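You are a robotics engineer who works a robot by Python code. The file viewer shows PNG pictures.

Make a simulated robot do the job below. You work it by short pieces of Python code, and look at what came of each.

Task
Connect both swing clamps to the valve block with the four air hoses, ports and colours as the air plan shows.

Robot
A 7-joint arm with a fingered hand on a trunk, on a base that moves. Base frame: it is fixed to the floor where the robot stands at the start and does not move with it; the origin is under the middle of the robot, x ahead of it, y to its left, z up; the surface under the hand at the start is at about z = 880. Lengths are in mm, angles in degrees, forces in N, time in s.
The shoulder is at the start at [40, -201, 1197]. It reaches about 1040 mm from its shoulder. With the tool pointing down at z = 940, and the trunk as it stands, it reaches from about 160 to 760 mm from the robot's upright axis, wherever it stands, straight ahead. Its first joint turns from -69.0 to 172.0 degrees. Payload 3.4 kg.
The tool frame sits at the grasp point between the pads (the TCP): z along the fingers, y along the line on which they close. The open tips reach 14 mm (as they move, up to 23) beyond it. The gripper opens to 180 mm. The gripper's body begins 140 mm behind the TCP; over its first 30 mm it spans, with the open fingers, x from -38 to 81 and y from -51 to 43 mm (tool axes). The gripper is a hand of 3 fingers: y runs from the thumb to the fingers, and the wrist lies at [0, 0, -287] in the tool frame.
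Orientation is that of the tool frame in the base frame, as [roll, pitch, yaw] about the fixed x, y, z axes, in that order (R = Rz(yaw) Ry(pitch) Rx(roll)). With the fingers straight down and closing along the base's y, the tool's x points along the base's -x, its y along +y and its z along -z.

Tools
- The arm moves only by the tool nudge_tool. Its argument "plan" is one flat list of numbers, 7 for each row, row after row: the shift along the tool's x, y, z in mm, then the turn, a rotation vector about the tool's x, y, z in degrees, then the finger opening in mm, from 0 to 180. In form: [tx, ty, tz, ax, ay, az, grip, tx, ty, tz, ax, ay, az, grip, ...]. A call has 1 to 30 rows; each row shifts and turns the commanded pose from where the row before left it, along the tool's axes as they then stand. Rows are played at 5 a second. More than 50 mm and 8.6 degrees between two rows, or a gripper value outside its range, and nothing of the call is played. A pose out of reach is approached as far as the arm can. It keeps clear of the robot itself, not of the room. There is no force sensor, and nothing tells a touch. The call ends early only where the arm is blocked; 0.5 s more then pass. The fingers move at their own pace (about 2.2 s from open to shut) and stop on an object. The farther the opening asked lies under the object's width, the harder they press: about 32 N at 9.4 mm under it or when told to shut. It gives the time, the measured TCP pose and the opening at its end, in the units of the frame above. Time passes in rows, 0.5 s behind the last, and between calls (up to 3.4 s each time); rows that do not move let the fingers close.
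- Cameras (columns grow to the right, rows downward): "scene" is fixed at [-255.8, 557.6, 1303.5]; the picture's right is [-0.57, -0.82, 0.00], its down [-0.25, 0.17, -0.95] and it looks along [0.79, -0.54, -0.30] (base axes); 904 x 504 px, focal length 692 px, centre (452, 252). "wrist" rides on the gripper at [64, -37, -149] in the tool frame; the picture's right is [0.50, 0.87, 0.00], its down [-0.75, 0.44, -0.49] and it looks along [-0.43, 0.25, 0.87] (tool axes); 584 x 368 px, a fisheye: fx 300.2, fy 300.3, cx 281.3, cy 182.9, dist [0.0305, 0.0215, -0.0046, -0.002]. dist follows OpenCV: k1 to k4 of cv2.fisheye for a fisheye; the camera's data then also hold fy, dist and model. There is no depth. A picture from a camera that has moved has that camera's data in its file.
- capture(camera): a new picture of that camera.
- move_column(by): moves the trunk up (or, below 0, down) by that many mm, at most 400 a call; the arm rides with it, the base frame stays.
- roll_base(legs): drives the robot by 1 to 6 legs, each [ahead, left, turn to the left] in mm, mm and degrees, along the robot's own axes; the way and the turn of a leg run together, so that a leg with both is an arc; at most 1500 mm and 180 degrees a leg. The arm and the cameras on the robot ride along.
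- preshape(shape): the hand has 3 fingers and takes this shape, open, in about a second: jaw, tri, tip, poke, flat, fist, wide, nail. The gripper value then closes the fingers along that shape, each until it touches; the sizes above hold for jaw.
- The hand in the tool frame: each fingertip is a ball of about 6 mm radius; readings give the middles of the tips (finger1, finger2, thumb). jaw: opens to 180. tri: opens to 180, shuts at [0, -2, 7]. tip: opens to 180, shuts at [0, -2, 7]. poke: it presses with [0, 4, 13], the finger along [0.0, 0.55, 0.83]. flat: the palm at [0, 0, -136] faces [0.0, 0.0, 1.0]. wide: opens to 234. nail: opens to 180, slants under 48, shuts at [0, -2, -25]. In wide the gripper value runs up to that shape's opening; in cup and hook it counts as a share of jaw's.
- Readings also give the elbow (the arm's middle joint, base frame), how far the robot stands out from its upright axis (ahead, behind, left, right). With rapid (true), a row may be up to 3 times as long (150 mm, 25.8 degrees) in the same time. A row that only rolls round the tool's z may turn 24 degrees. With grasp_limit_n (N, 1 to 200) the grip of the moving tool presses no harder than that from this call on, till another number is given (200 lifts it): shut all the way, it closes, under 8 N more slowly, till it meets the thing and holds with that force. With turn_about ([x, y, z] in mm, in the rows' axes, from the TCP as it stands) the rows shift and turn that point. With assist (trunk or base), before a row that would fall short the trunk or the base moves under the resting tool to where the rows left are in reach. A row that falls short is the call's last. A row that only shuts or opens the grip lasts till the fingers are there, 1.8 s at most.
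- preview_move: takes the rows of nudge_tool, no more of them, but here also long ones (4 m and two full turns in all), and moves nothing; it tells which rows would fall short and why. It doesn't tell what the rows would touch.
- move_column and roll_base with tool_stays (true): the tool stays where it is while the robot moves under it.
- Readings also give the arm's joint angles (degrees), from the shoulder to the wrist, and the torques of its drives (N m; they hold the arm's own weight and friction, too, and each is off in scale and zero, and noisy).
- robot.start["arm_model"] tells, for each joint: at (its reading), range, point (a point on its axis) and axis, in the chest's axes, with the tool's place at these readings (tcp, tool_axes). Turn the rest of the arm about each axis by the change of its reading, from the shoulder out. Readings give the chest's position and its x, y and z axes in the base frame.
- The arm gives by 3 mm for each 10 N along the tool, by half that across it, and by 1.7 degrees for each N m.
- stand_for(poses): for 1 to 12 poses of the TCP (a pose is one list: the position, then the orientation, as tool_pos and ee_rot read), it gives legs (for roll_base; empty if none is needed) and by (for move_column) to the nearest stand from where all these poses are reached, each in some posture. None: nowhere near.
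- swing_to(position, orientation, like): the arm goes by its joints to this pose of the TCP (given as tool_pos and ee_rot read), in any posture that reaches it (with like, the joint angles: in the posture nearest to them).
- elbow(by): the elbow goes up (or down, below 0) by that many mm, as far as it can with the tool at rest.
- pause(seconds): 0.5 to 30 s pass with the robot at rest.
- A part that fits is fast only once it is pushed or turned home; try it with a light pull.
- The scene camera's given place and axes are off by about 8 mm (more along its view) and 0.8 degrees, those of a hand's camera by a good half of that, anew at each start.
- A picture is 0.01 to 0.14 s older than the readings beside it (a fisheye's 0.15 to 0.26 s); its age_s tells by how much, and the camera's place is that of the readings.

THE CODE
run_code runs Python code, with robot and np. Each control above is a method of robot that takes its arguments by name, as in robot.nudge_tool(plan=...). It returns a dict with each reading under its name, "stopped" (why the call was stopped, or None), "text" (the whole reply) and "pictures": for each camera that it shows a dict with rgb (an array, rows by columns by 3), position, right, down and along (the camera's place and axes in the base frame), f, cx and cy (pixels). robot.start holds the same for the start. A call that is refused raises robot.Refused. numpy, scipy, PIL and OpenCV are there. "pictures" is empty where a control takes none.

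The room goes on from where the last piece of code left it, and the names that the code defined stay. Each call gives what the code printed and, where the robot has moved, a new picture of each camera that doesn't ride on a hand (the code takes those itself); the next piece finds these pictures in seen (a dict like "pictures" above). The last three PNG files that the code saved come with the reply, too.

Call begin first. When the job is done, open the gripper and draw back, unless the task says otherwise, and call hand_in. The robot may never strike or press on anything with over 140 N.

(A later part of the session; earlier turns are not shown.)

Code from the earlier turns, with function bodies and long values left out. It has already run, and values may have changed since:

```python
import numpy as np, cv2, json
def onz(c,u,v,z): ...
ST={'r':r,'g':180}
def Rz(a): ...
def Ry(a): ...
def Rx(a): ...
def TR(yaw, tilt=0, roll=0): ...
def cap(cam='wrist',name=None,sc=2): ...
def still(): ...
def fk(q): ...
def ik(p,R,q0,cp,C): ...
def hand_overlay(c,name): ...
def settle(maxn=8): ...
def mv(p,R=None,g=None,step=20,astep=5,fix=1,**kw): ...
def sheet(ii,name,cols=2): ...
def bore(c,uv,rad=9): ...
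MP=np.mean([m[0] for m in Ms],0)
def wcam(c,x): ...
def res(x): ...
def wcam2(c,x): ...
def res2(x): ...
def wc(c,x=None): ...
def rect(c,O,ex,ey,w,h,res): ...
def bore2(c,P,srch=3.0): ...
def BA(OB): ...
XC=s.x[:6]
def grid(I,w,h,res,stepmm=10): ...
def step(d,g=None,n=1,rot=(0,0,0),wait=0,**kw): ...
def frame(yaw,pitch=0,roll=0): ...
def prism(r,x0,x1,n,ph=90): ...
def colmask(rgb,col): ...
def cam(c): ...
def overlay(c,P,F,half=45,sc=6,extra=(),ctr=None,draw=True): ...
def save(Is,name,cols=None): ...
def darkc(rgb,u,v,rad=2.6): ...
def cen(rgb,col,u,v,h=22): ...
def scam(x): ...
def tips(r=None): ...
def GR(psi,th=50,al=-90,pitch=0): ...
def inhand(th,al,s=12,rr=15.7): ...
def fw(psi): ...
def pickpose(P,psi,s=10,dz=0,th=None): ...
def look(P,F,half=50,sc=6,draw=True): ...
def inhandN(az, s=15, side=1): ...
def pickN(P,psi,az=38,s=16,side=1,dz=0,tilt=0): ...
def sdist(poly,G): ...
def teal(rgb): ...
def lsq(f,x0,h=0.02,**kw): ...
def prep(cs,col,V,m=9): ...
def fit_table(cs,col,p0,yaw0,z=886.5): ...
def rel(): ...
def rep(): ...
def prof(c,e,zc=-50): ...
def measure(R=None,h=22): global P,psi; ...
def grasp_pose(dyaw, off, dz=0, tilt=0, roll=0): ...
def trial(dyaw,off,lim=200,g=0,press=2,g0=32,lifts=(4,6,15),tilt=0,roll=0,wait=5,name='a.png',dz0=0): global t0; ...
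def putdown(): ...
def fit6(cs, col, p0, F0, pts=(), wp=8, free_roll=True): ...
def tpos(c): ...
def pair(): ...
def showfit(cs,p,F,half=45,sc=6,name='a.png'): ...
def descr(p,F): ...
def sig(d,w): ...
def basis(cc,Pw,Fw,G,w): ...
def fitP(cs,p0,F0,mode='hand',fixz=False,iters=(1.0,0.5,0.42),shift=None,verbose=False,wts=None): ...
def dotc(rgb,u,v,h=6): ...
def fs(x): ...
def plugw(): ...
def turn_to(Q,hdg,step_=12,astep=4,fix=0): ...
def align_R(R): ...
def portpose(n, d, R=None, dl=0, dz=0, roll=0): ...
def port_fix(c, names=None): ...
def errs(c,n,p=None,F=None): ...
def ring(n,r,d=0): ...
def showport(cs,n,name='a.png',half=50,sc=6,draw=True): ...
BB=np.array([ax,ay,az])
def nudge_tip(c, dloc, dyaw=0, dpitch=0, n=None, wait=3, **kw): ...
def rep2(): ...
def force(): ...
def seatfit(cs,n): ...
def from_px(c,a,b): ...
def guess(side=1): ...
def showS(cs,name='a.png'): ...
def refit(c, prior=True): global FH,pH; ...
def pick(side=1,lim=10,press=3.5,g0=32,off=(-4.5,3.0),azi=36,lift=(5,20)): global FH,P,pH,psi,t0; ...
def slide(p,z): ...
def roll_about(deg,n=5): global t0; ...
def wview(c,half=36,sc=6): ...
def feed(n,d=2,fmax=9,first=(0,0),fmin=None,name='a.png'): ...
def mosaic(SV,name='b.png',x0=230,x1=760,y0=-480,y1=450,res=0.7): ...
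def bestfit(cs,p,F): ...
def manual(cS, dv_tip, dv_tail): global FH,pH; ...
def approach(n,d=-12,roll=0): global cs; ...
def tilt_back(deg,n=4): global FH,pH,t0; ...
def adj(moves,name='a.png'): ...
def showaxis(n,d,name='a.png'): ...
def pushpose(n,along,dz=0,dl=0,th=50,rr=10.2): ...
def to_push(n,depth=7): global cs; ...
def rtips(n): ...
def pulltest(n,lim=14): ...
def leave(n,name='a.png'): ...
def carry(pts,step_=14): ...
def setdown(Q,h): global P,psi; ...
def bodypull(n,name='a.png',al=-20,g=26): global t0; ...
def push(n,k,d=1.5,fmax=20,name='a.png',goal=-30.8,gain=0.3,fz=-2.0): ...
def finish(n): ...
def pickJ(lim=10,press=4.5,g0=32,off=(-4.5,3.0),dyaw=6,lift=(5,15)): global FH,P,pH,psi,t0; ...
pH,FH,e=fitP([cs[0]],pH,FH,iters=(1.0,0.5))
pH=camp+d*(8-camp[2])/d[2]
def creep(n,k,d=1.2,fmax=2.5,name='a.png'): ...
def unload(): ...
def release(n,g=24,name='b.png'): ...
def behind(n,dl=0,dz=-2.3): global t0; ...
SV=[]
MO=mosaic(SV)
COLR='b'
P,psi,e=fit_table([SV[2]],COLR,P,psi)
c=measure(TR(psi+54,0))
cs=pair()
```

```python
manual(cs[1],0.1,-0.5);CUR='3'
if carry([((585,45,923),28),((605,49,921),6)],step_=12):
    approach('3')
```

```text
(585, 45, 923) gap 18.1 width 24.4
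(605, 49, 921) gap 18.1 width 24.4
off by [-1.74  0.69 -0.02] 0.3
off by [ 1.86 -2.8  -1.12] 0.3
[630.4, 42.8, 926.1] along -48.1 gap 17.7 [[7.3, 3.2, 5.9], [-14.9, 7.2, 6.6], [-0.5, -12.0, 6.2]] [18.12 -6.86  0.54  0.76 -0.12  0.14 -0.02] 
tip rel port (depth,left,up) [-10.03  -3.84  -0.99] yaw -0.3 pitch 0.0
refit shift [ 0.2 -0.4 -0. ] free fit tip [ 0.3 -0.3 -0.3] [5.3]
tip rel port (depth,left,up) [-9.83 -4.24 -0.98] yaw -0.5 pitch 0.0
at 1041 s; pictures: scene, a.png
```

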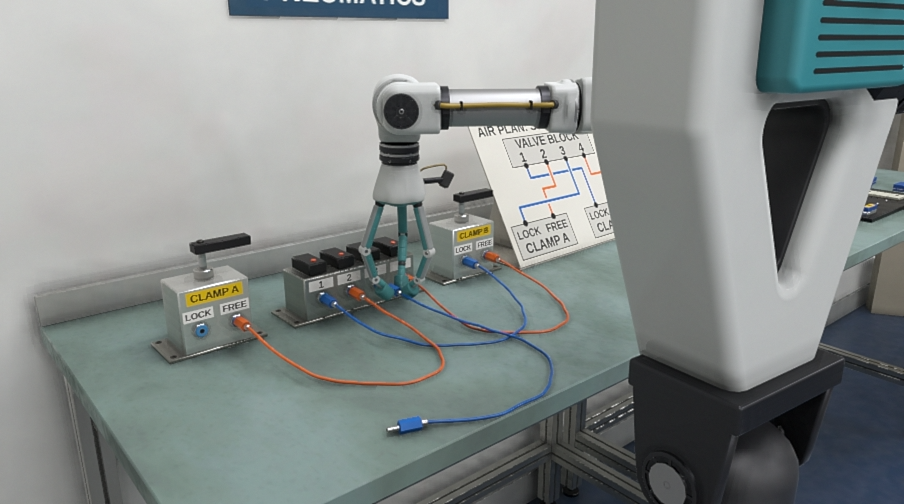

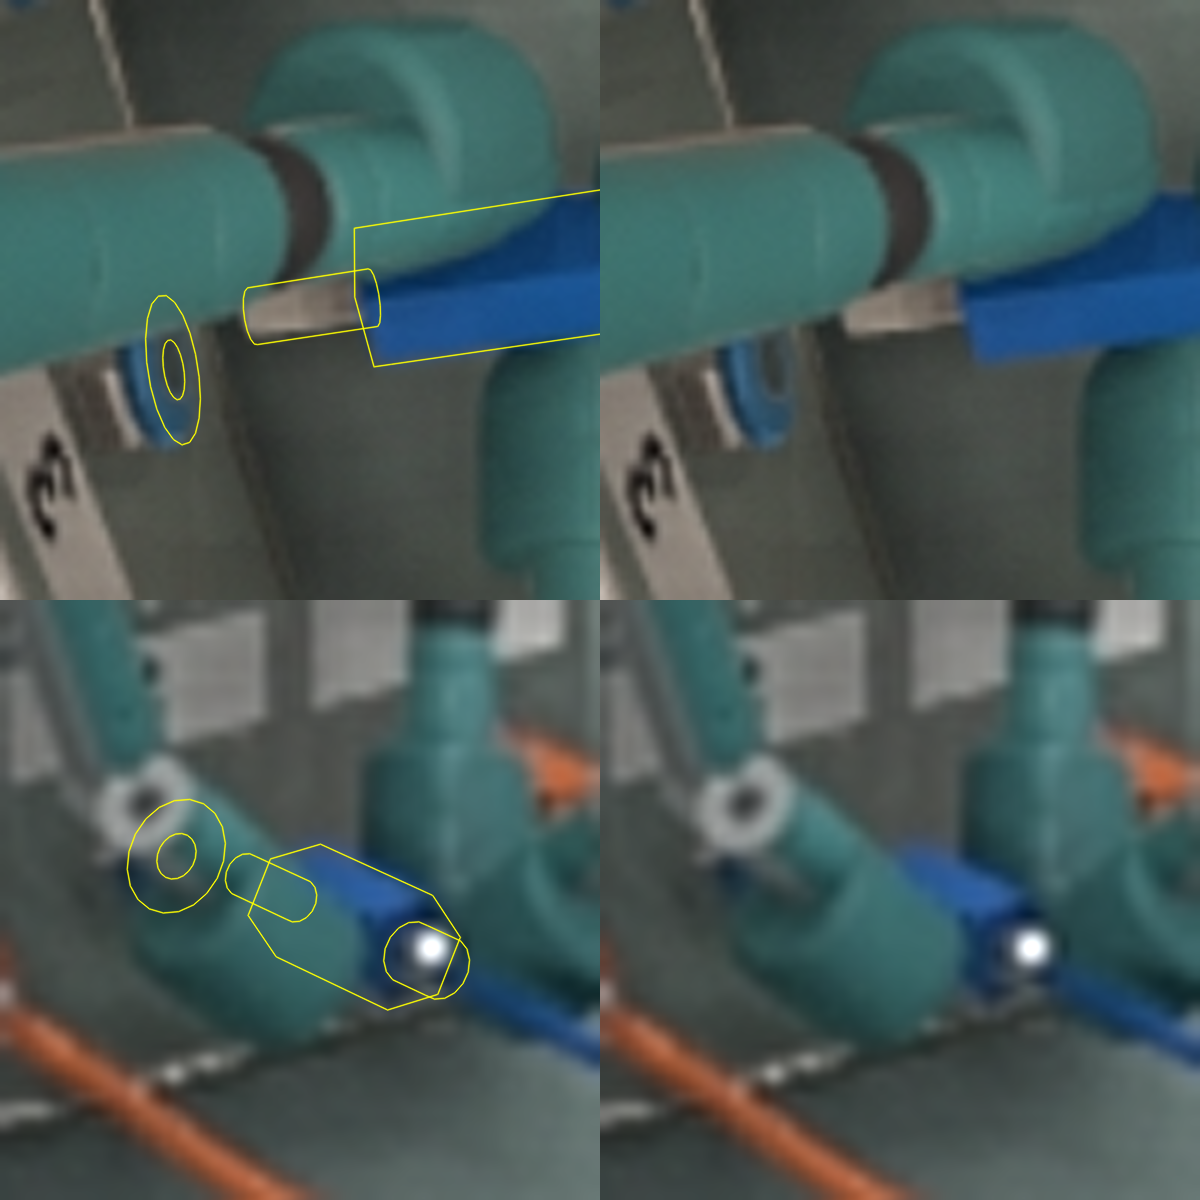

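```python
nudge_tip(cs[0],(3.5,4.2,1.1),0.5,wait=6);t0=np.array(ST['r']['joint torques']);rep2()
cs=pair();errs(cs[0],'3');showport(cs,'3')
```

```text
[634.2, 47.1, 928.9] along -43.9 gap 17.7 [[7.3, 3.2, 5.9], [-14.9, 7.2, 6.6], [-0.5, -12.0, 6.2]] [0. 0. 0. 0. 0. 0. 0.] 
tip rel port (depth,left,up) [-6.67  1.07  1.07] yaw 0.0 pitch 0.0
at 1043 s; pictures: scene, a.png
```

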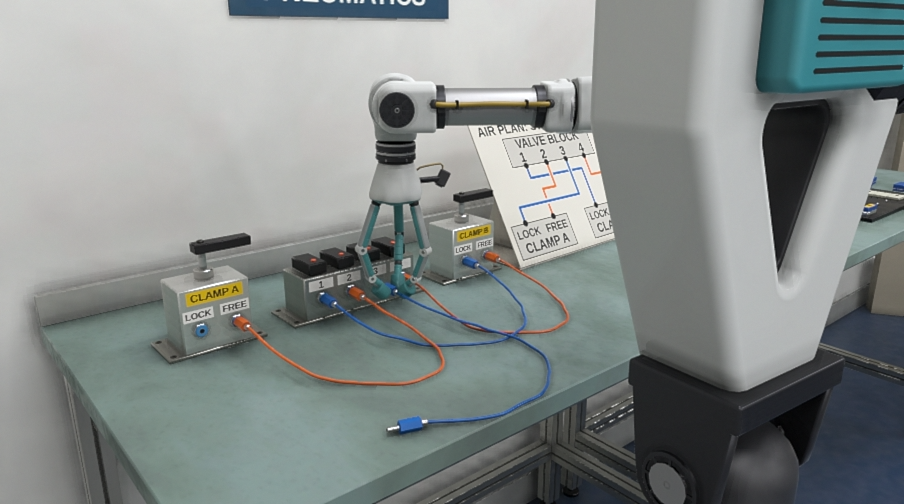

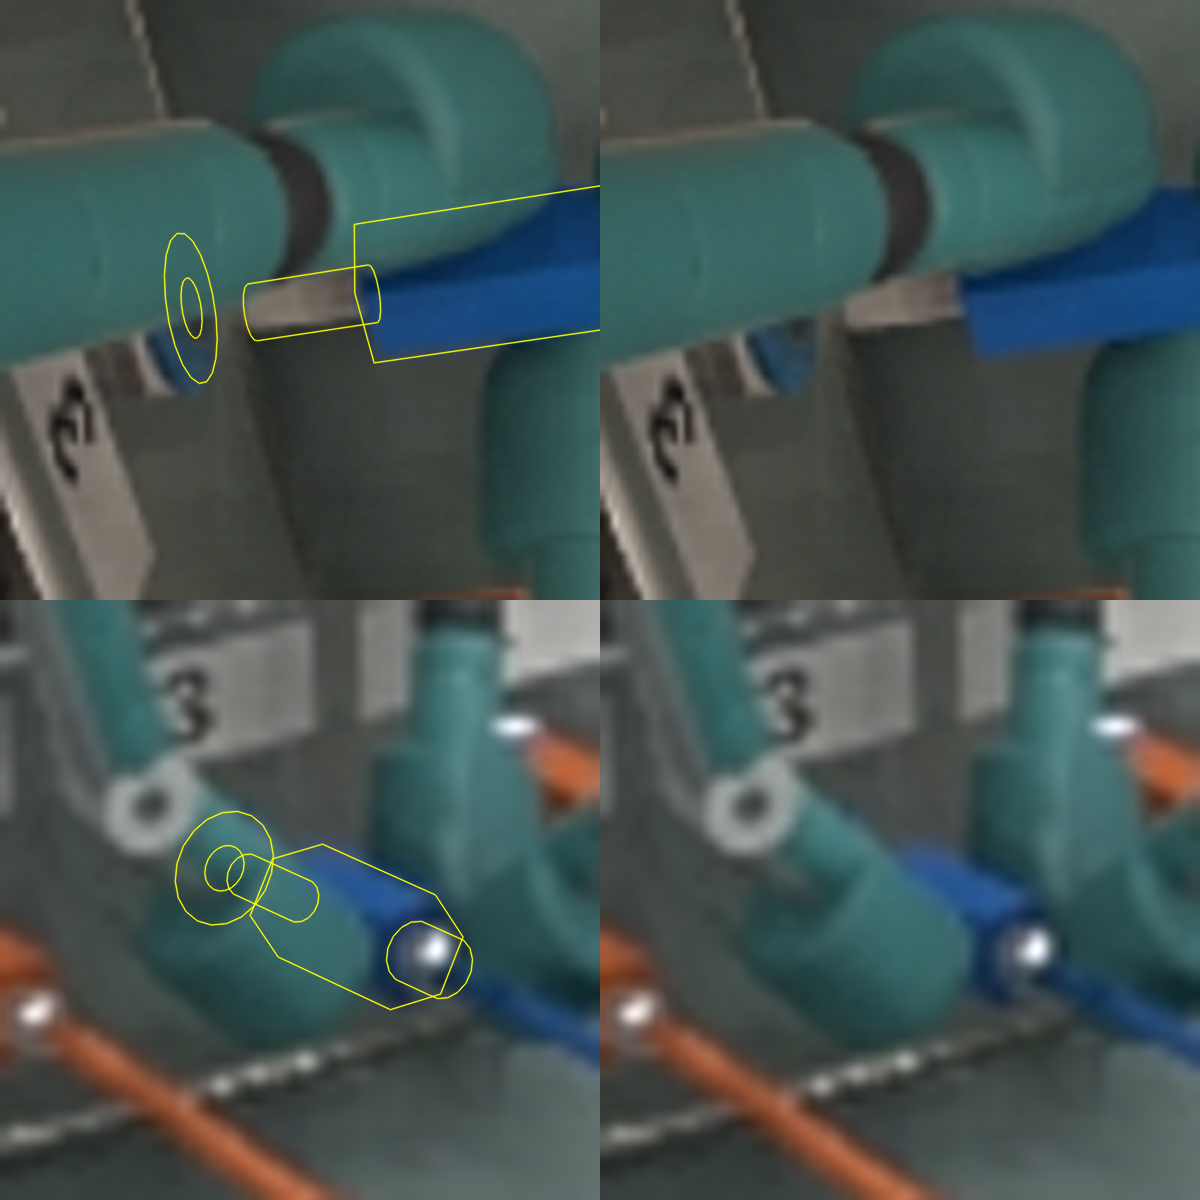

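```python
nudge_tip(cs[0],(2.5,0,-0.4),wait=3)
creep('3',8,d=1.4,fmax=3.2)
```

```text
F [-0.6  0.3  1.2] tip rel port (depth,left,up) [-2.65  1.12  1.01] yaw -0.1 pitch -0.1
F [0.2 0.1 0.5] tip rel port (depth,left,up) [-2.33  0.79  0.71] yaw -0.1 pitch -0.1
F [0.3 0.2 0.9] tip rel port (depth,left,up) [-1.46  0.73  0.16] yaw 0.0 pitch -0.1
F [-0.5  0.3  2.2] tip rel port (depth,left,up) [-0.16  0.76  1.41] yaw 0.0 pitch -0.1
F [-0.   0.2  0.9] tip rel port (depth,left,up) [0.22 1.03 0.71] yaw 0.0 pitch -0.1
F [1.8 0.2 0.3] tip rel port (depth,left,up) [1.8  0.68 0.91] yaw 0.0 pitch -0.1
F [2.3 0.6 0.3] tip rel port (depth,left,up) [2.69 1.15 0.46] yaw 0.0 pitch -0.1
F [2.9 0.8 1.2] tip rel port (depth,left,up) [ 4.49  1.13 -0.44] yaw -0.1 pitch -0.1
at 1050 s; pictures: scene, a.png
```

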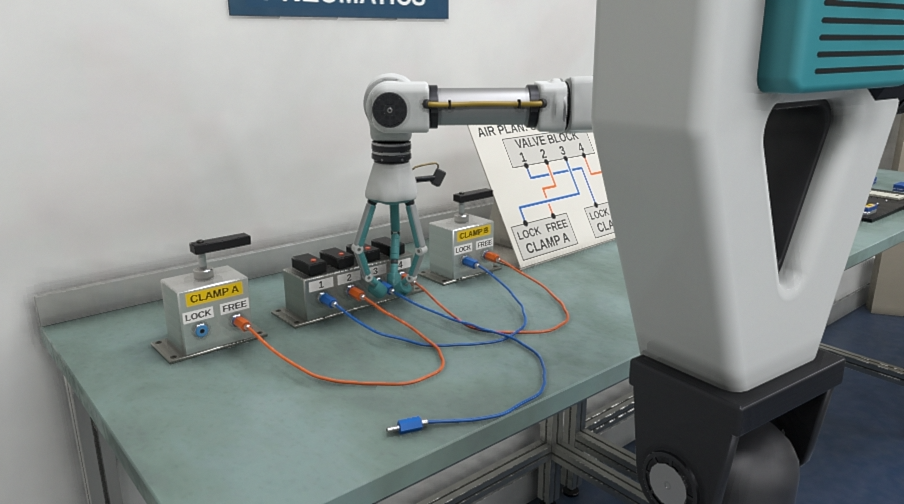

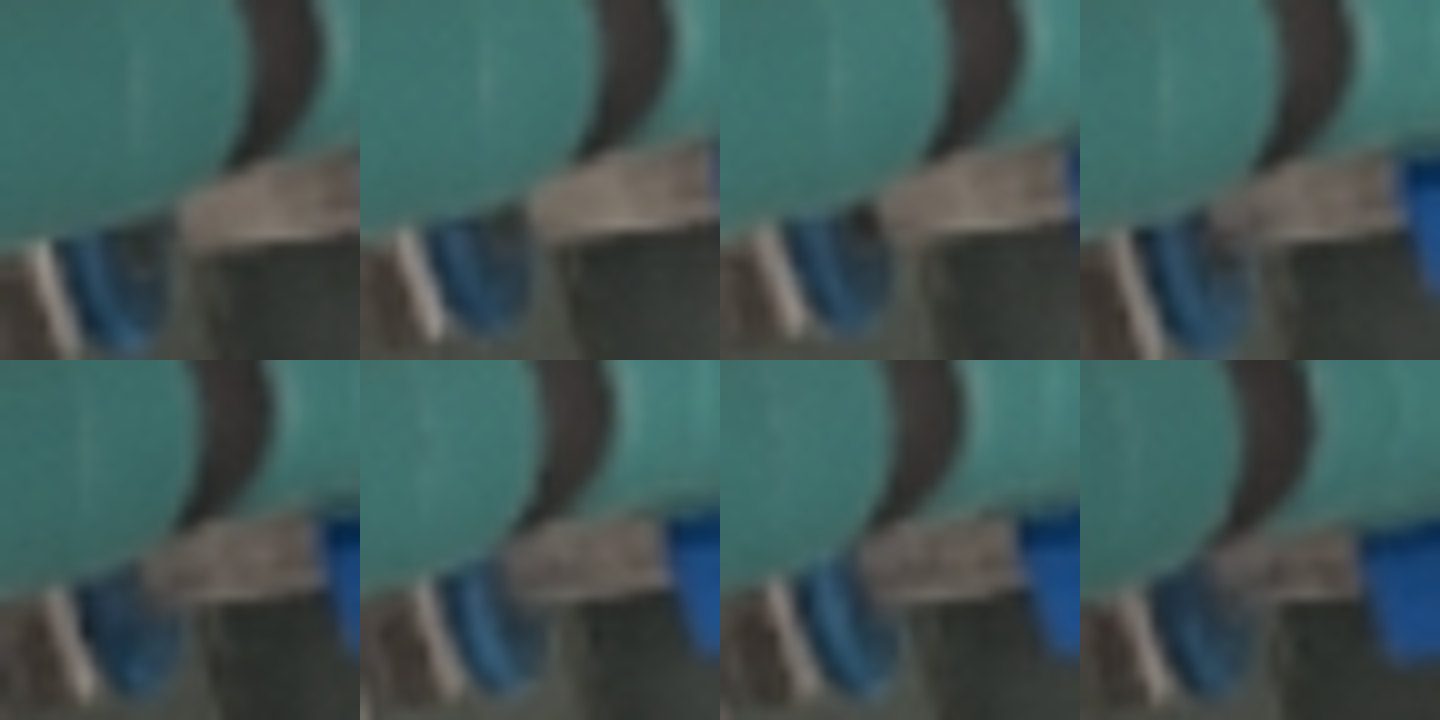

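```python
feed(4,d=1.8,fmax=6.5)
c=cap();errs(c,'3')
```

```text
along -31.3 F [3.  0.5 0.5] gap 17.0 [[6.9, 3.8, 5.8], [-13.6, 7.9, 6.0], [0.7, -9.9, 5.7]] 
along -29.9 F [3.6 0.8 0.6] gap 16.8 [[6.9, 3.8, 5.8], [-13.6, 7.9, 6.0], [0.7, -9.9, 5.7]] 
along -29.0 F [6.1 1.8 0.2] gap 16.5 [[7.8, 4.5, 6.8], [-13.8, 9.0, 6.1], [0.7, -9.9, 5.7]] 
along -27.0 F [7.  1.6 1.2] gap 16.8 [[7.8, 4.5, 6.8], [-13.1, 10.1, 5.5], [-0.9, -9.2, 4.5]] 
tip rel port (depth,left,up) [10.27  0.12  0.57] yaw 0.0 pitch -0.3
at 1053 s; pictures: scene, a.png
```

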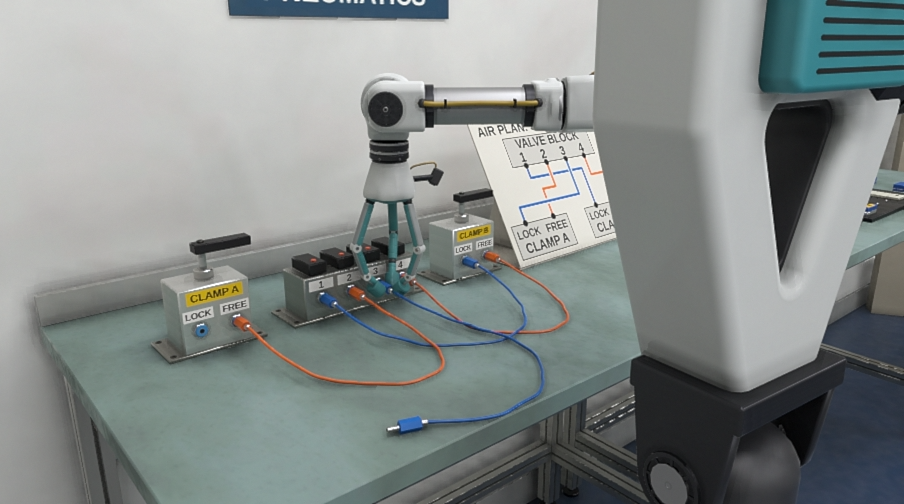

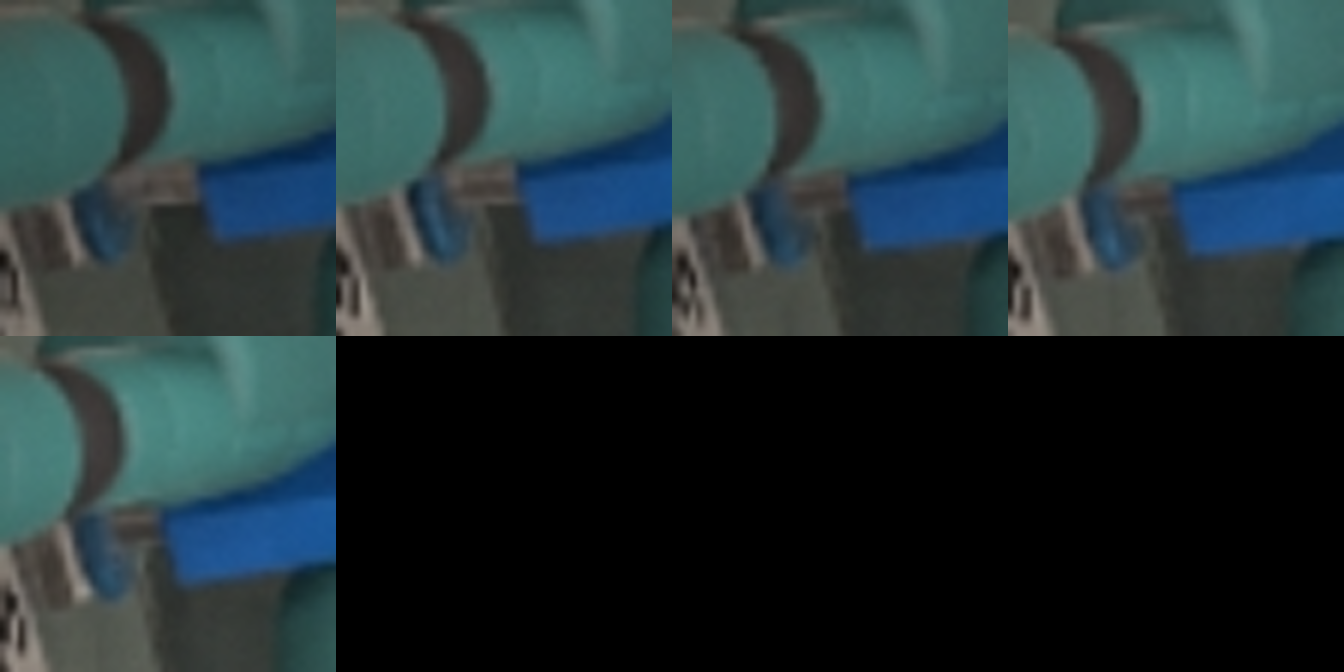

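```python
unload();release('3',25)
to_push('3',7)
```

```text
unload [3.2 0.2 1.6]
unload [1.3 0.1 0.7]
unload [ 0.1 -0.8  0.4]
[648.7, 47.3, 928.2] along -29.5 gap 21.7 [[10.0, 5.4, 5.9], [-13.9, 8.5, 7.4], [0.2, -14.2, 4.8]] [-0.16 -0.19 -0.17 -0.01 -0.07 -0.16 -0.03] 
open [-0.2 -0.4  0.1]
off by [-0.56  1.01 -1.39] 0.6
off by [-0.57 -2.48  2.81] 0.4
[633.5, 49.7, 947.0] along -44.4 gap 22.8 [[15.5, 8.4, 6.5], [-14.7, 9.3, 7.9], [0.4, -16.2, 7.0]] [-8.88  2.03 -0.31  3.89 -0.33  0.17  0.04] 
[47.5, 39.4, -76.7, 118.8, 5.9, -76.0, 15.3]
at 1072 s; pictures: scene, b.png, a.png
```

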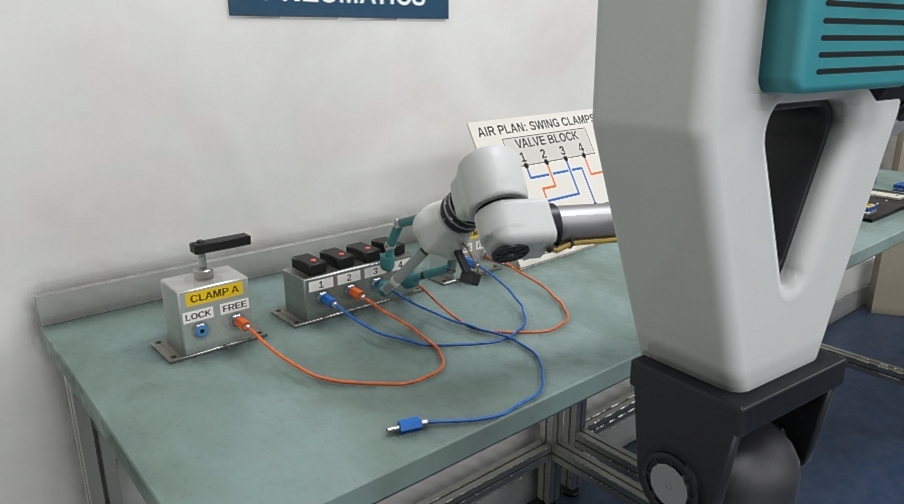

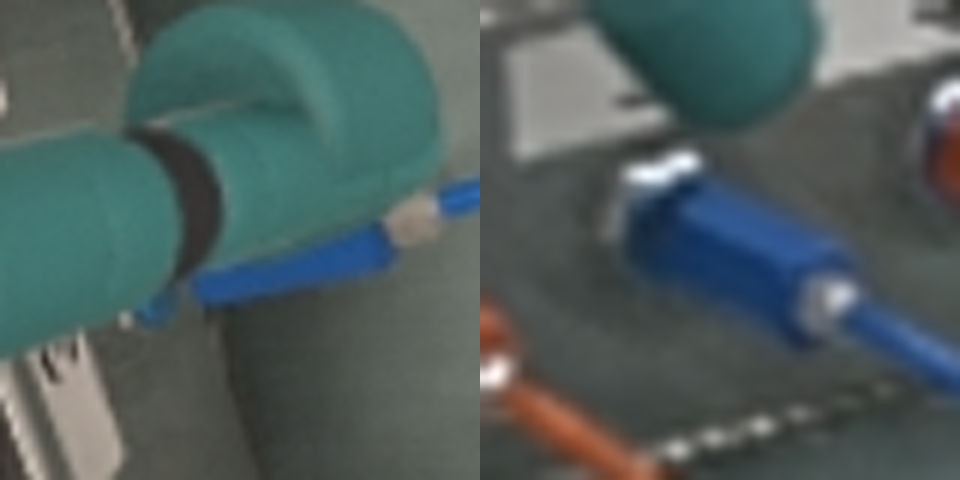

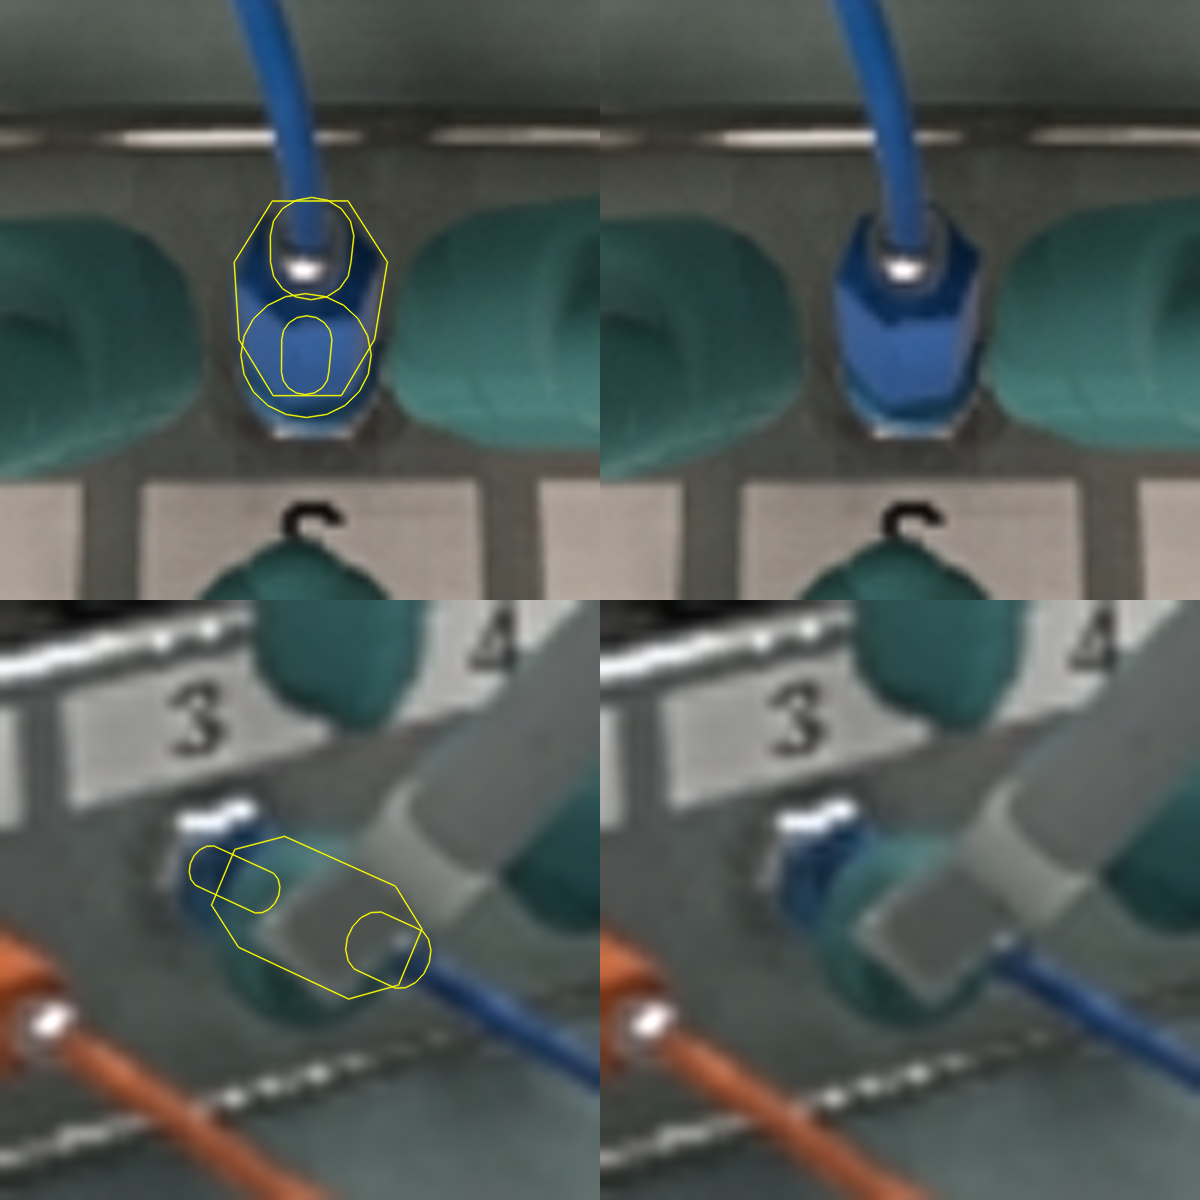

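```python
def behind(n,dl=0,want=(-39.3,-5.0)):
    global t0
    c=cap()
    p,R=pushpose(n,-38,-2.3,dl);step(p-tpos(c),n=4,wait=4);T=np.array(rtips(n));print(T.tolist())
    m=(T[0]+T[2])/2;d=np.array([want[0]-m[0],dl-m[1],want[1]-m[2]])
    if np.abs(d).max()>0.9: step(BB.T@(d*0.7),wait=3);print(rtips(n))
    t0=np.array(ST['r']['joint torques']);A=[wview(cap(),28,6)]
    step((0,0,0),g=8,wait=5,grasp_limit_n=6);print(force(),rtips(n));A.append(wview(cap(),28,6));save(A,'b.png')
n='3';behind(n,-0.3)
push(n,14,d=1.7,fmax=22,fz=-1.0)
```

```text
[[-40.3, 16.2, -5.3], [-22.2, 1.7, 14.2], [-39.6, -12.7, -5.1]]
[[-40.0, 14.2, -5.1], [-22.0, -0.3, 14.4], [-39.3, -14.7, -4.9]]
[ 1.8 -0.3 -3.5] [[-37.5, 8.4, -0.6], [-27.1, -0.2, 11.9], [-36.5, -8.0, -0.7]]
F [ 6.6 -0.6 -4.6] [[-38.0, 7.7, 0.2], [-29.1, 0.2, 11.2], [-38.1, -8.2, 0.2]] 
F [ 7.8 -0.5 -3. ] [[-35.5, 7.2, 0.5], [-27.0, -0.5, 10.4], [-35.2, -8.2, 0.2]] 
F [10.2 -0.  -3.4] [[-35.2, 7.5, 0.4], [-26.7, -0.2, 10.3], [-34.9, -7.9, 0.2]] 
F [ 9.9  0.1 -1.8] [[-35.2, 7.5, 0.8], [-26.7, -0.2, 10.7], [-34.9, -7.9, 0.5]] 
F [15.2  0.4 -4.2] [[-35.6, 6.5, 1.8], [-27.1, -1.2, 11.7], [-35.2, -8.9, 1.5]] 
F [16.1  0.4 -3.8] [[-35.3, 7.6, 2.1], [-27.7, -1.6, 11.8], [-35.0, -7.8, 1.8]] 
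F [14.6  0.3 -3.5] [[-30.1, 7.6, 2.3], [-20.8, -0.3, 12.3], [-29.8, -7.8, 2.0]]
at 1082 s; pictures: scene, b.png, a.png
```

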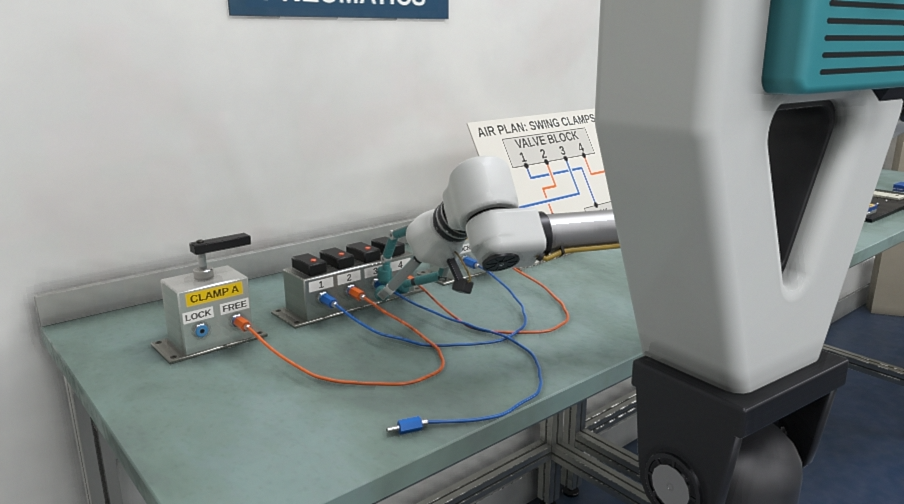

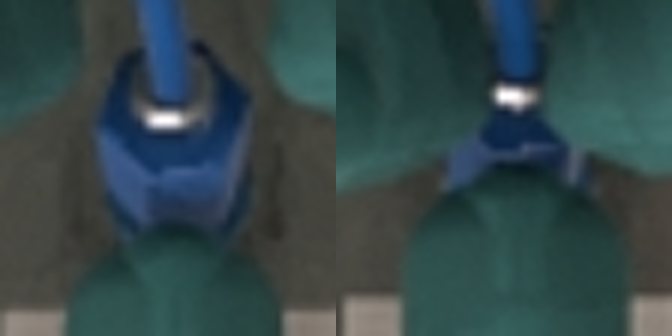

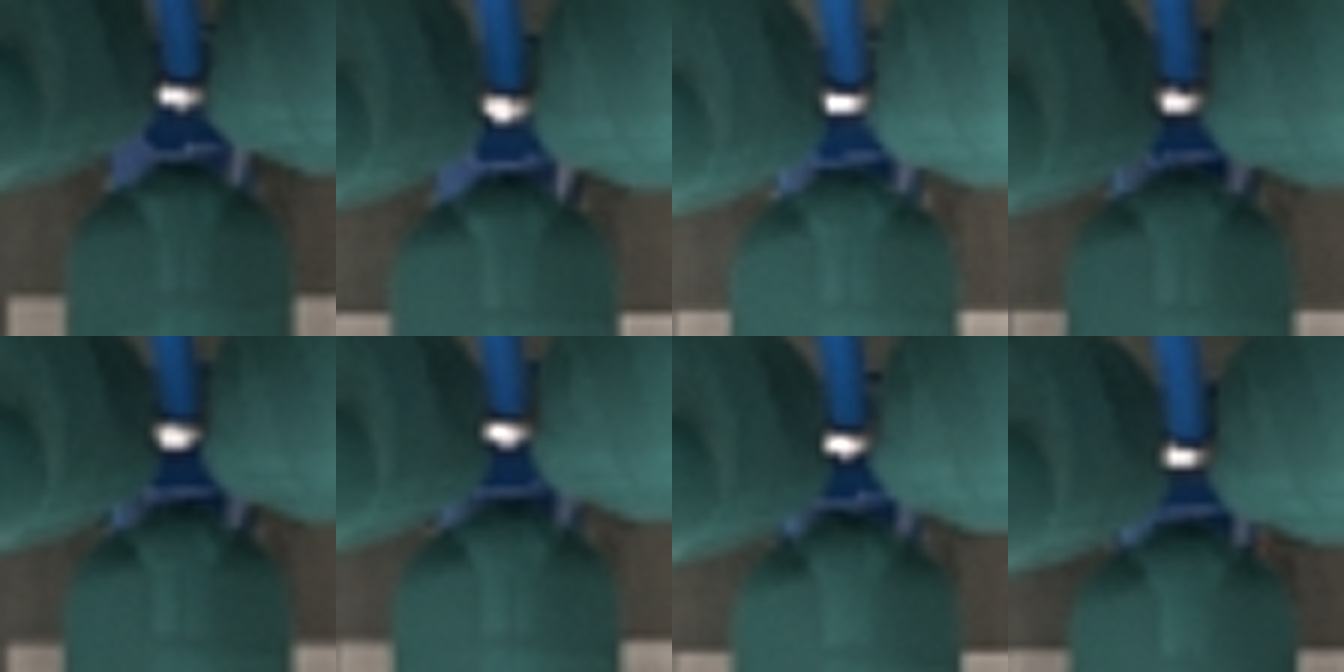

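```python
finish('3')
bodypull('3','b.png',al=-21)
leave('3')
```

```text
[14.5 -0.2 -3.5] [[-29.7, 7.6, 2.3], [-20.4, -0.3, 12.3], [-29.3, -7.8, 2.0]]
[18.6  0.2 -4.8] [[-30.7, 7.6, 2.7], [-21.4, -0.3, 12.7], [-30.4, -7.8, 2.4]]
[ 8.7 -0.3 -2.4] [[-30.2, 8.1, 1.3], [-21.9, 0.9, 12.1], [-30.4, -8.3, 1.8]]
[ 3.9 -0.5 -2.1] [[-30.7, 9.2, 2.3], [-23.2, 1.2, 11.7], [-31.2, -7.6, 2.4]]
[ 0.1 -0.7 -2.4] [[-31.4, 7.5, 2.6], [-23.9, -0.4, 11.4], [-30.3, -9.0, 2.8]]
[-0.  -0.3  0. ] [[-36.5, 15.3, -3.7], [-17.9, -2.2, 19.5], [-35.3, -17.6, -4.2]]
off by [-1.16 -0.27 -2.24] 0.6
[[-24.6, 15.8, -6.3], [-5.6, -1.6, 16.7], [-23.1, -17.2, -6.8]]
grip [ 0.1 -0.2 -3.6] [[-19.5, 12.3, -2.5], [-8.3, 0.6, 11.5], [-20.5, -8.2, -1.1]] 13.9
pull [-4.2 -0.4 -1.6] [[-20.0, 11.4, -1.9], [-8.7, 0.5, 11.6], [-20.9, -8.3, -1.0]]
pull [-8.3 -1.2 -0.6] [[-21.6, 10.7, -0.1], [-10.4, -0.9, 13.4], [-22.6, -9.6, 1.2]]
open [-0.9 -0.1  0.4] [[-25.6, 16.4, -5.1], [-6.6, -0.8, 17.9], [-25.1, -17.3, -5.4]]
at 1102 s; pictures: scene, b.png, a.png
```

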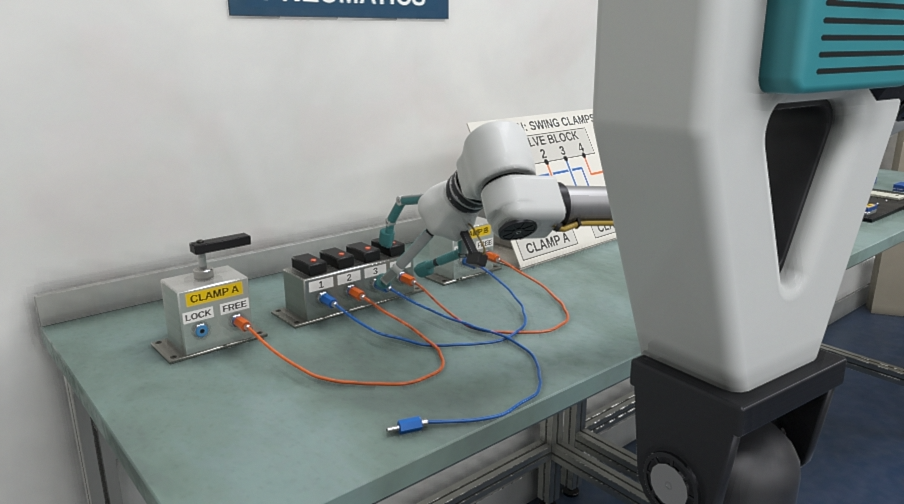

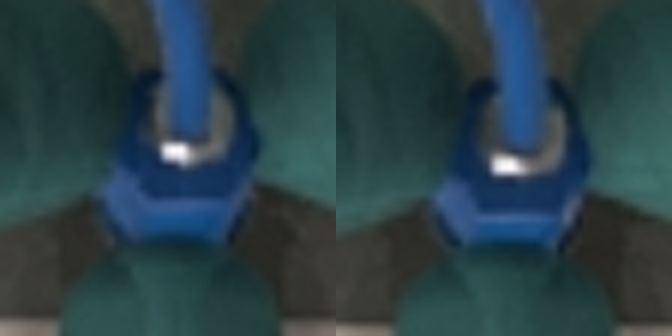

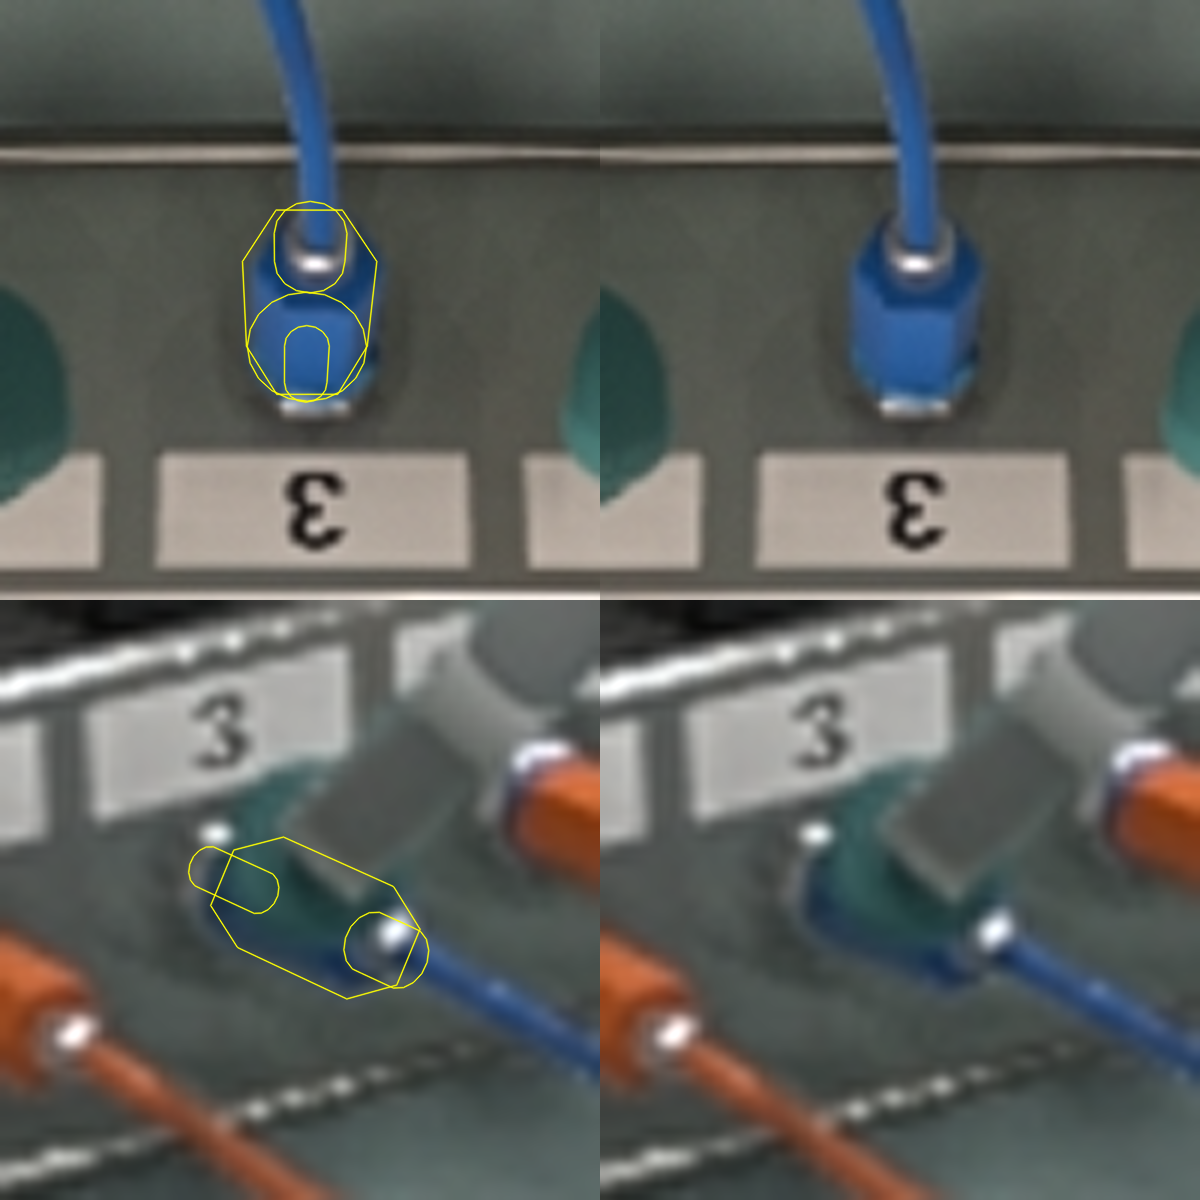

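```python
step(BB.T@[-50,0,40],n=4)
COLR='b';cS=cap('scene')
P=onz(cam(cS),411,424,886.5);psi=78;print(P)
mv((400,190,1020),TR(60,0),g=70,fix=0)
mv(np.array([P[0],P[1],960]),TR(84,0),g=70,fix=0)
c=cap();P,psi,e=fit_table([c],COLR,P,psi);P,psi,e=fit_table([c],COLR,P,psi);print(P,psi,e)
c=measure(TR(psi+8,0));print(ST['r']['joint angles'])
save([overlay(c,P,frame(psi),half=70,sc=4)],'c.png')
```

```text
[328.38 207.91 886.5 ]
off by [-2.6  0.6  1.7] 0.2
off by [ 3.12 -1.61 -1.6 ] 0.4
[328.43 210.8  886.5 ] 75.99056742392928 0.125
off by [-2.13 -0.4   0.9 ] 0.3
plug [327.94 211.14 886.5 ] 76.4 0.13
[75.2, 17.2, -94.6, 130.7, 72.6, -93.0, -60.0]
at 1114 s; pictures: scene, c.png
```

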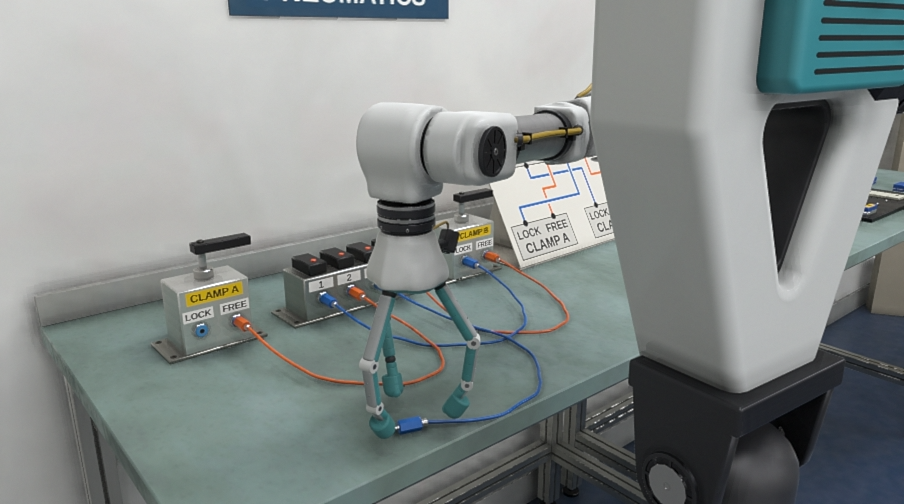

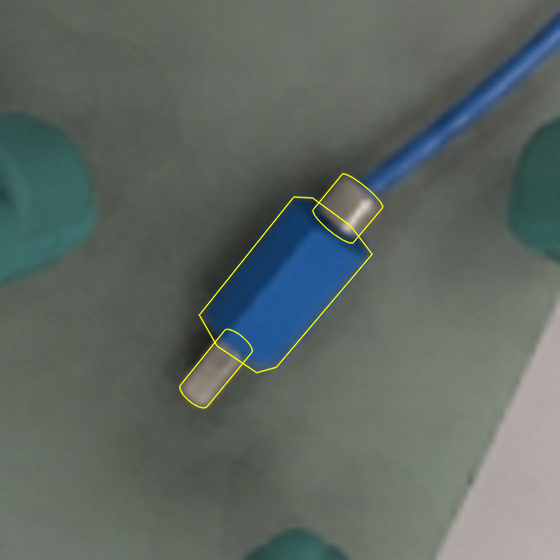

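```python
pickJ(press=5.0,dyaw=8,off=(-5,4))
if carry([((380,265,930),72),((440,325,925),70)],step_=14):
    settle();cs=pair();pH,FH,e=fitP([cs[0]],pH,FH,iters=(1.0,0.5))
    camp=MP+XC[:3];d=(pH-camp);pH=camp+d*(7.3-camp[2])/d[2];refit(cs[0]);descr(pH,FH);showS(cs,'b.png')
```

```text
plug [328.2  211.36 886.5 ] 76.4 0.137
[323.4, 204.7, 895.0] gap 33.5 [[18.6, 11.2, 6.7], [-18.7, 10.6, 7.4], [0.0, -22.0, 7.3]] [[-27.5, 11.4, 1.8], [9.5, 16.2, 1.1], [-4.3, -18.8, 1.2]] [-4.9  0.7 -3.2 -1.5  0.4  0.1  0. ]
[325.2, 207.1, 893.0] gap 19.0 [[9.0, 6.5, 5.0], [-5.6, 8.2, 5.3], [0.1, -15.3, 6.8]] [[-14.5, 6.9, 1.4], [-0.3, 10.7, 1.1], [-2.7, -13.4, -0.1]] [-5.6  0.1 -2.8  0.7  1.1  0.5  0.1]
[324.0, 206.8, 895.4] gap 17.8 [[7.4, 8.3, 5.2], [-5.6, 8.2, 5.3], [0.2, -14.9, 6.8]] [[-13.8, 10.1, 3.7], [-0.9, 11.8, 3.6], [-3.4, -11.9, 2.1]] [-2.4  0.4 -1.2  0.1 -0.1  0.1 -0. ]
[323.7, 207.1, 908.5] gap 17.5 [[7.4, 6.5, 6.0], [-5.6, 8.2, 5.3], [0.2, -14.9, 6.8]] [[-13.3, 8.6, 16.0], [-0.7, 12.2, 16.7], [-3.2, -11.5, 15.2]] [-1.2  0.1 -0.9  0.4  0.   0.  -0. ]
in hand [-6.89 -3.69  7.11] heading 73.8 pitch -1.9 roll -0.6 tips in plug [[-16.0, 7.4, 0.7], [-3.5, 11.4, 1.8], [-4.9, -12.3, 0.1]]
pinch width 23.9
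(380, 265, 930) gap 17.3 width 23.9
(440, 325, 925) gap 18.0 width 23.9
refit shift [ 0.1 -0.1  0. ] free fit tip [ 1.3  0.7 -2.9] [4.8]
in hand [-7.61 -3.56  7.3 ] heading 70.3 pitch -0.1 roll -0.1 tips in plug [[-18.3, 6.6, 1.1], [-4.1, 11.2, 2.0], [-5.6, -12.6, 0.5]]
at 1129 s; pictures: scene, a.png, b.png
```

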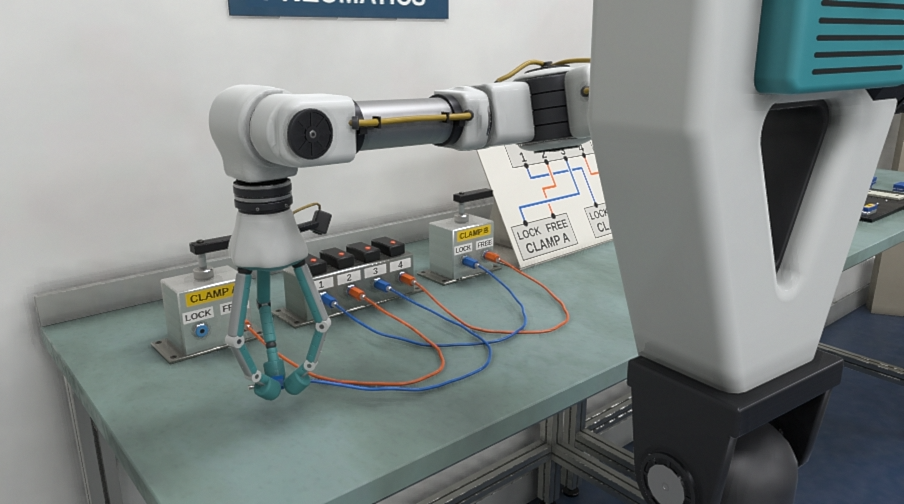

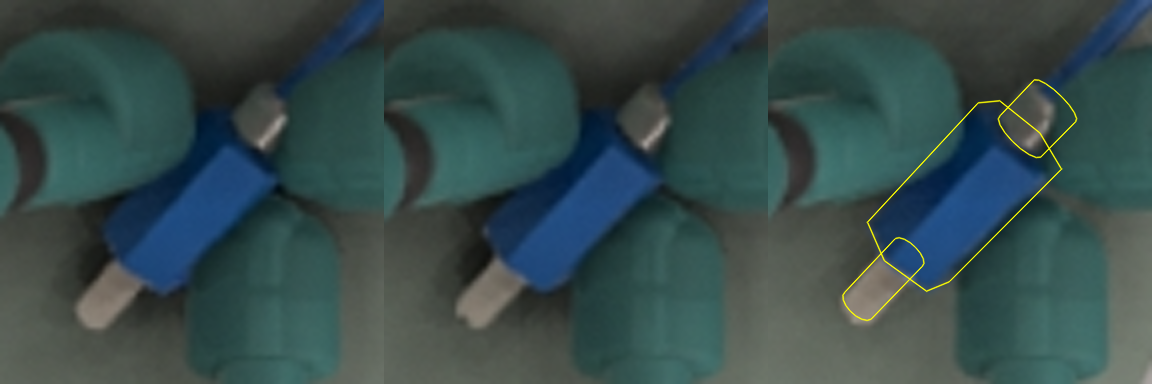

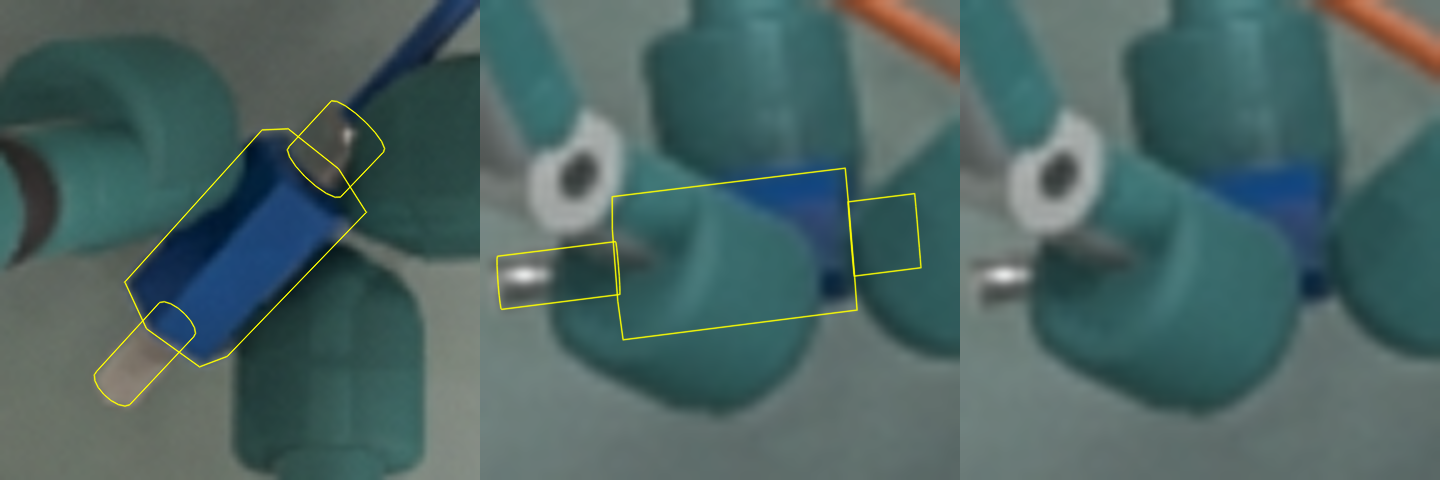

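```python
manual(cs[1],-0.2,-1.0);descr(pH,FH);CUR='AL'
if carry([((495,345,935),50),((545,342,930),25),((578,339,921),6)],step_=12):
    approach('AL')
```

```text
in hand [-7.47 -3.74  6.61] heading 70.6 pitch -1.2 roll -0.1 tips in plug [[-18.2, 6.9, 0.1], [-4.0, 11.4, 1.2], [-5.6, -12.3, -0.3]]
(495, 345, 935) gap 18.0 width 23.9
(545, 342, 930) gap 17.2 width 24.3
(578, 339, 921) gap 17.2 width 24.3
off by [-1.09  1.2   0.36] 0.2
[603.8, 345.3, 926.6] along -47.1 gap 17.0 [[8.0, 7.7, 5.7], [-6.4, 8.2, 5.7], [0.2, -14.9, 6.8]] [ 6.07 -1.76 -1.32 -0.5  -0.06  0.05  0.04] 
tip rel port (depth,left,up) [-13.11   1.17   0.26] yaw -0.2 pitch -0.1
refit shift [-0.3  0.4 -0. ] free fit tip [ 1.4  1.4 -3.1] [4.7]
tip rel port (depth,left,up) [-13.39   1.62   0.25] yaw 1.1 pitch -0.1
at 1138 s; pictures: scene, a.png
```

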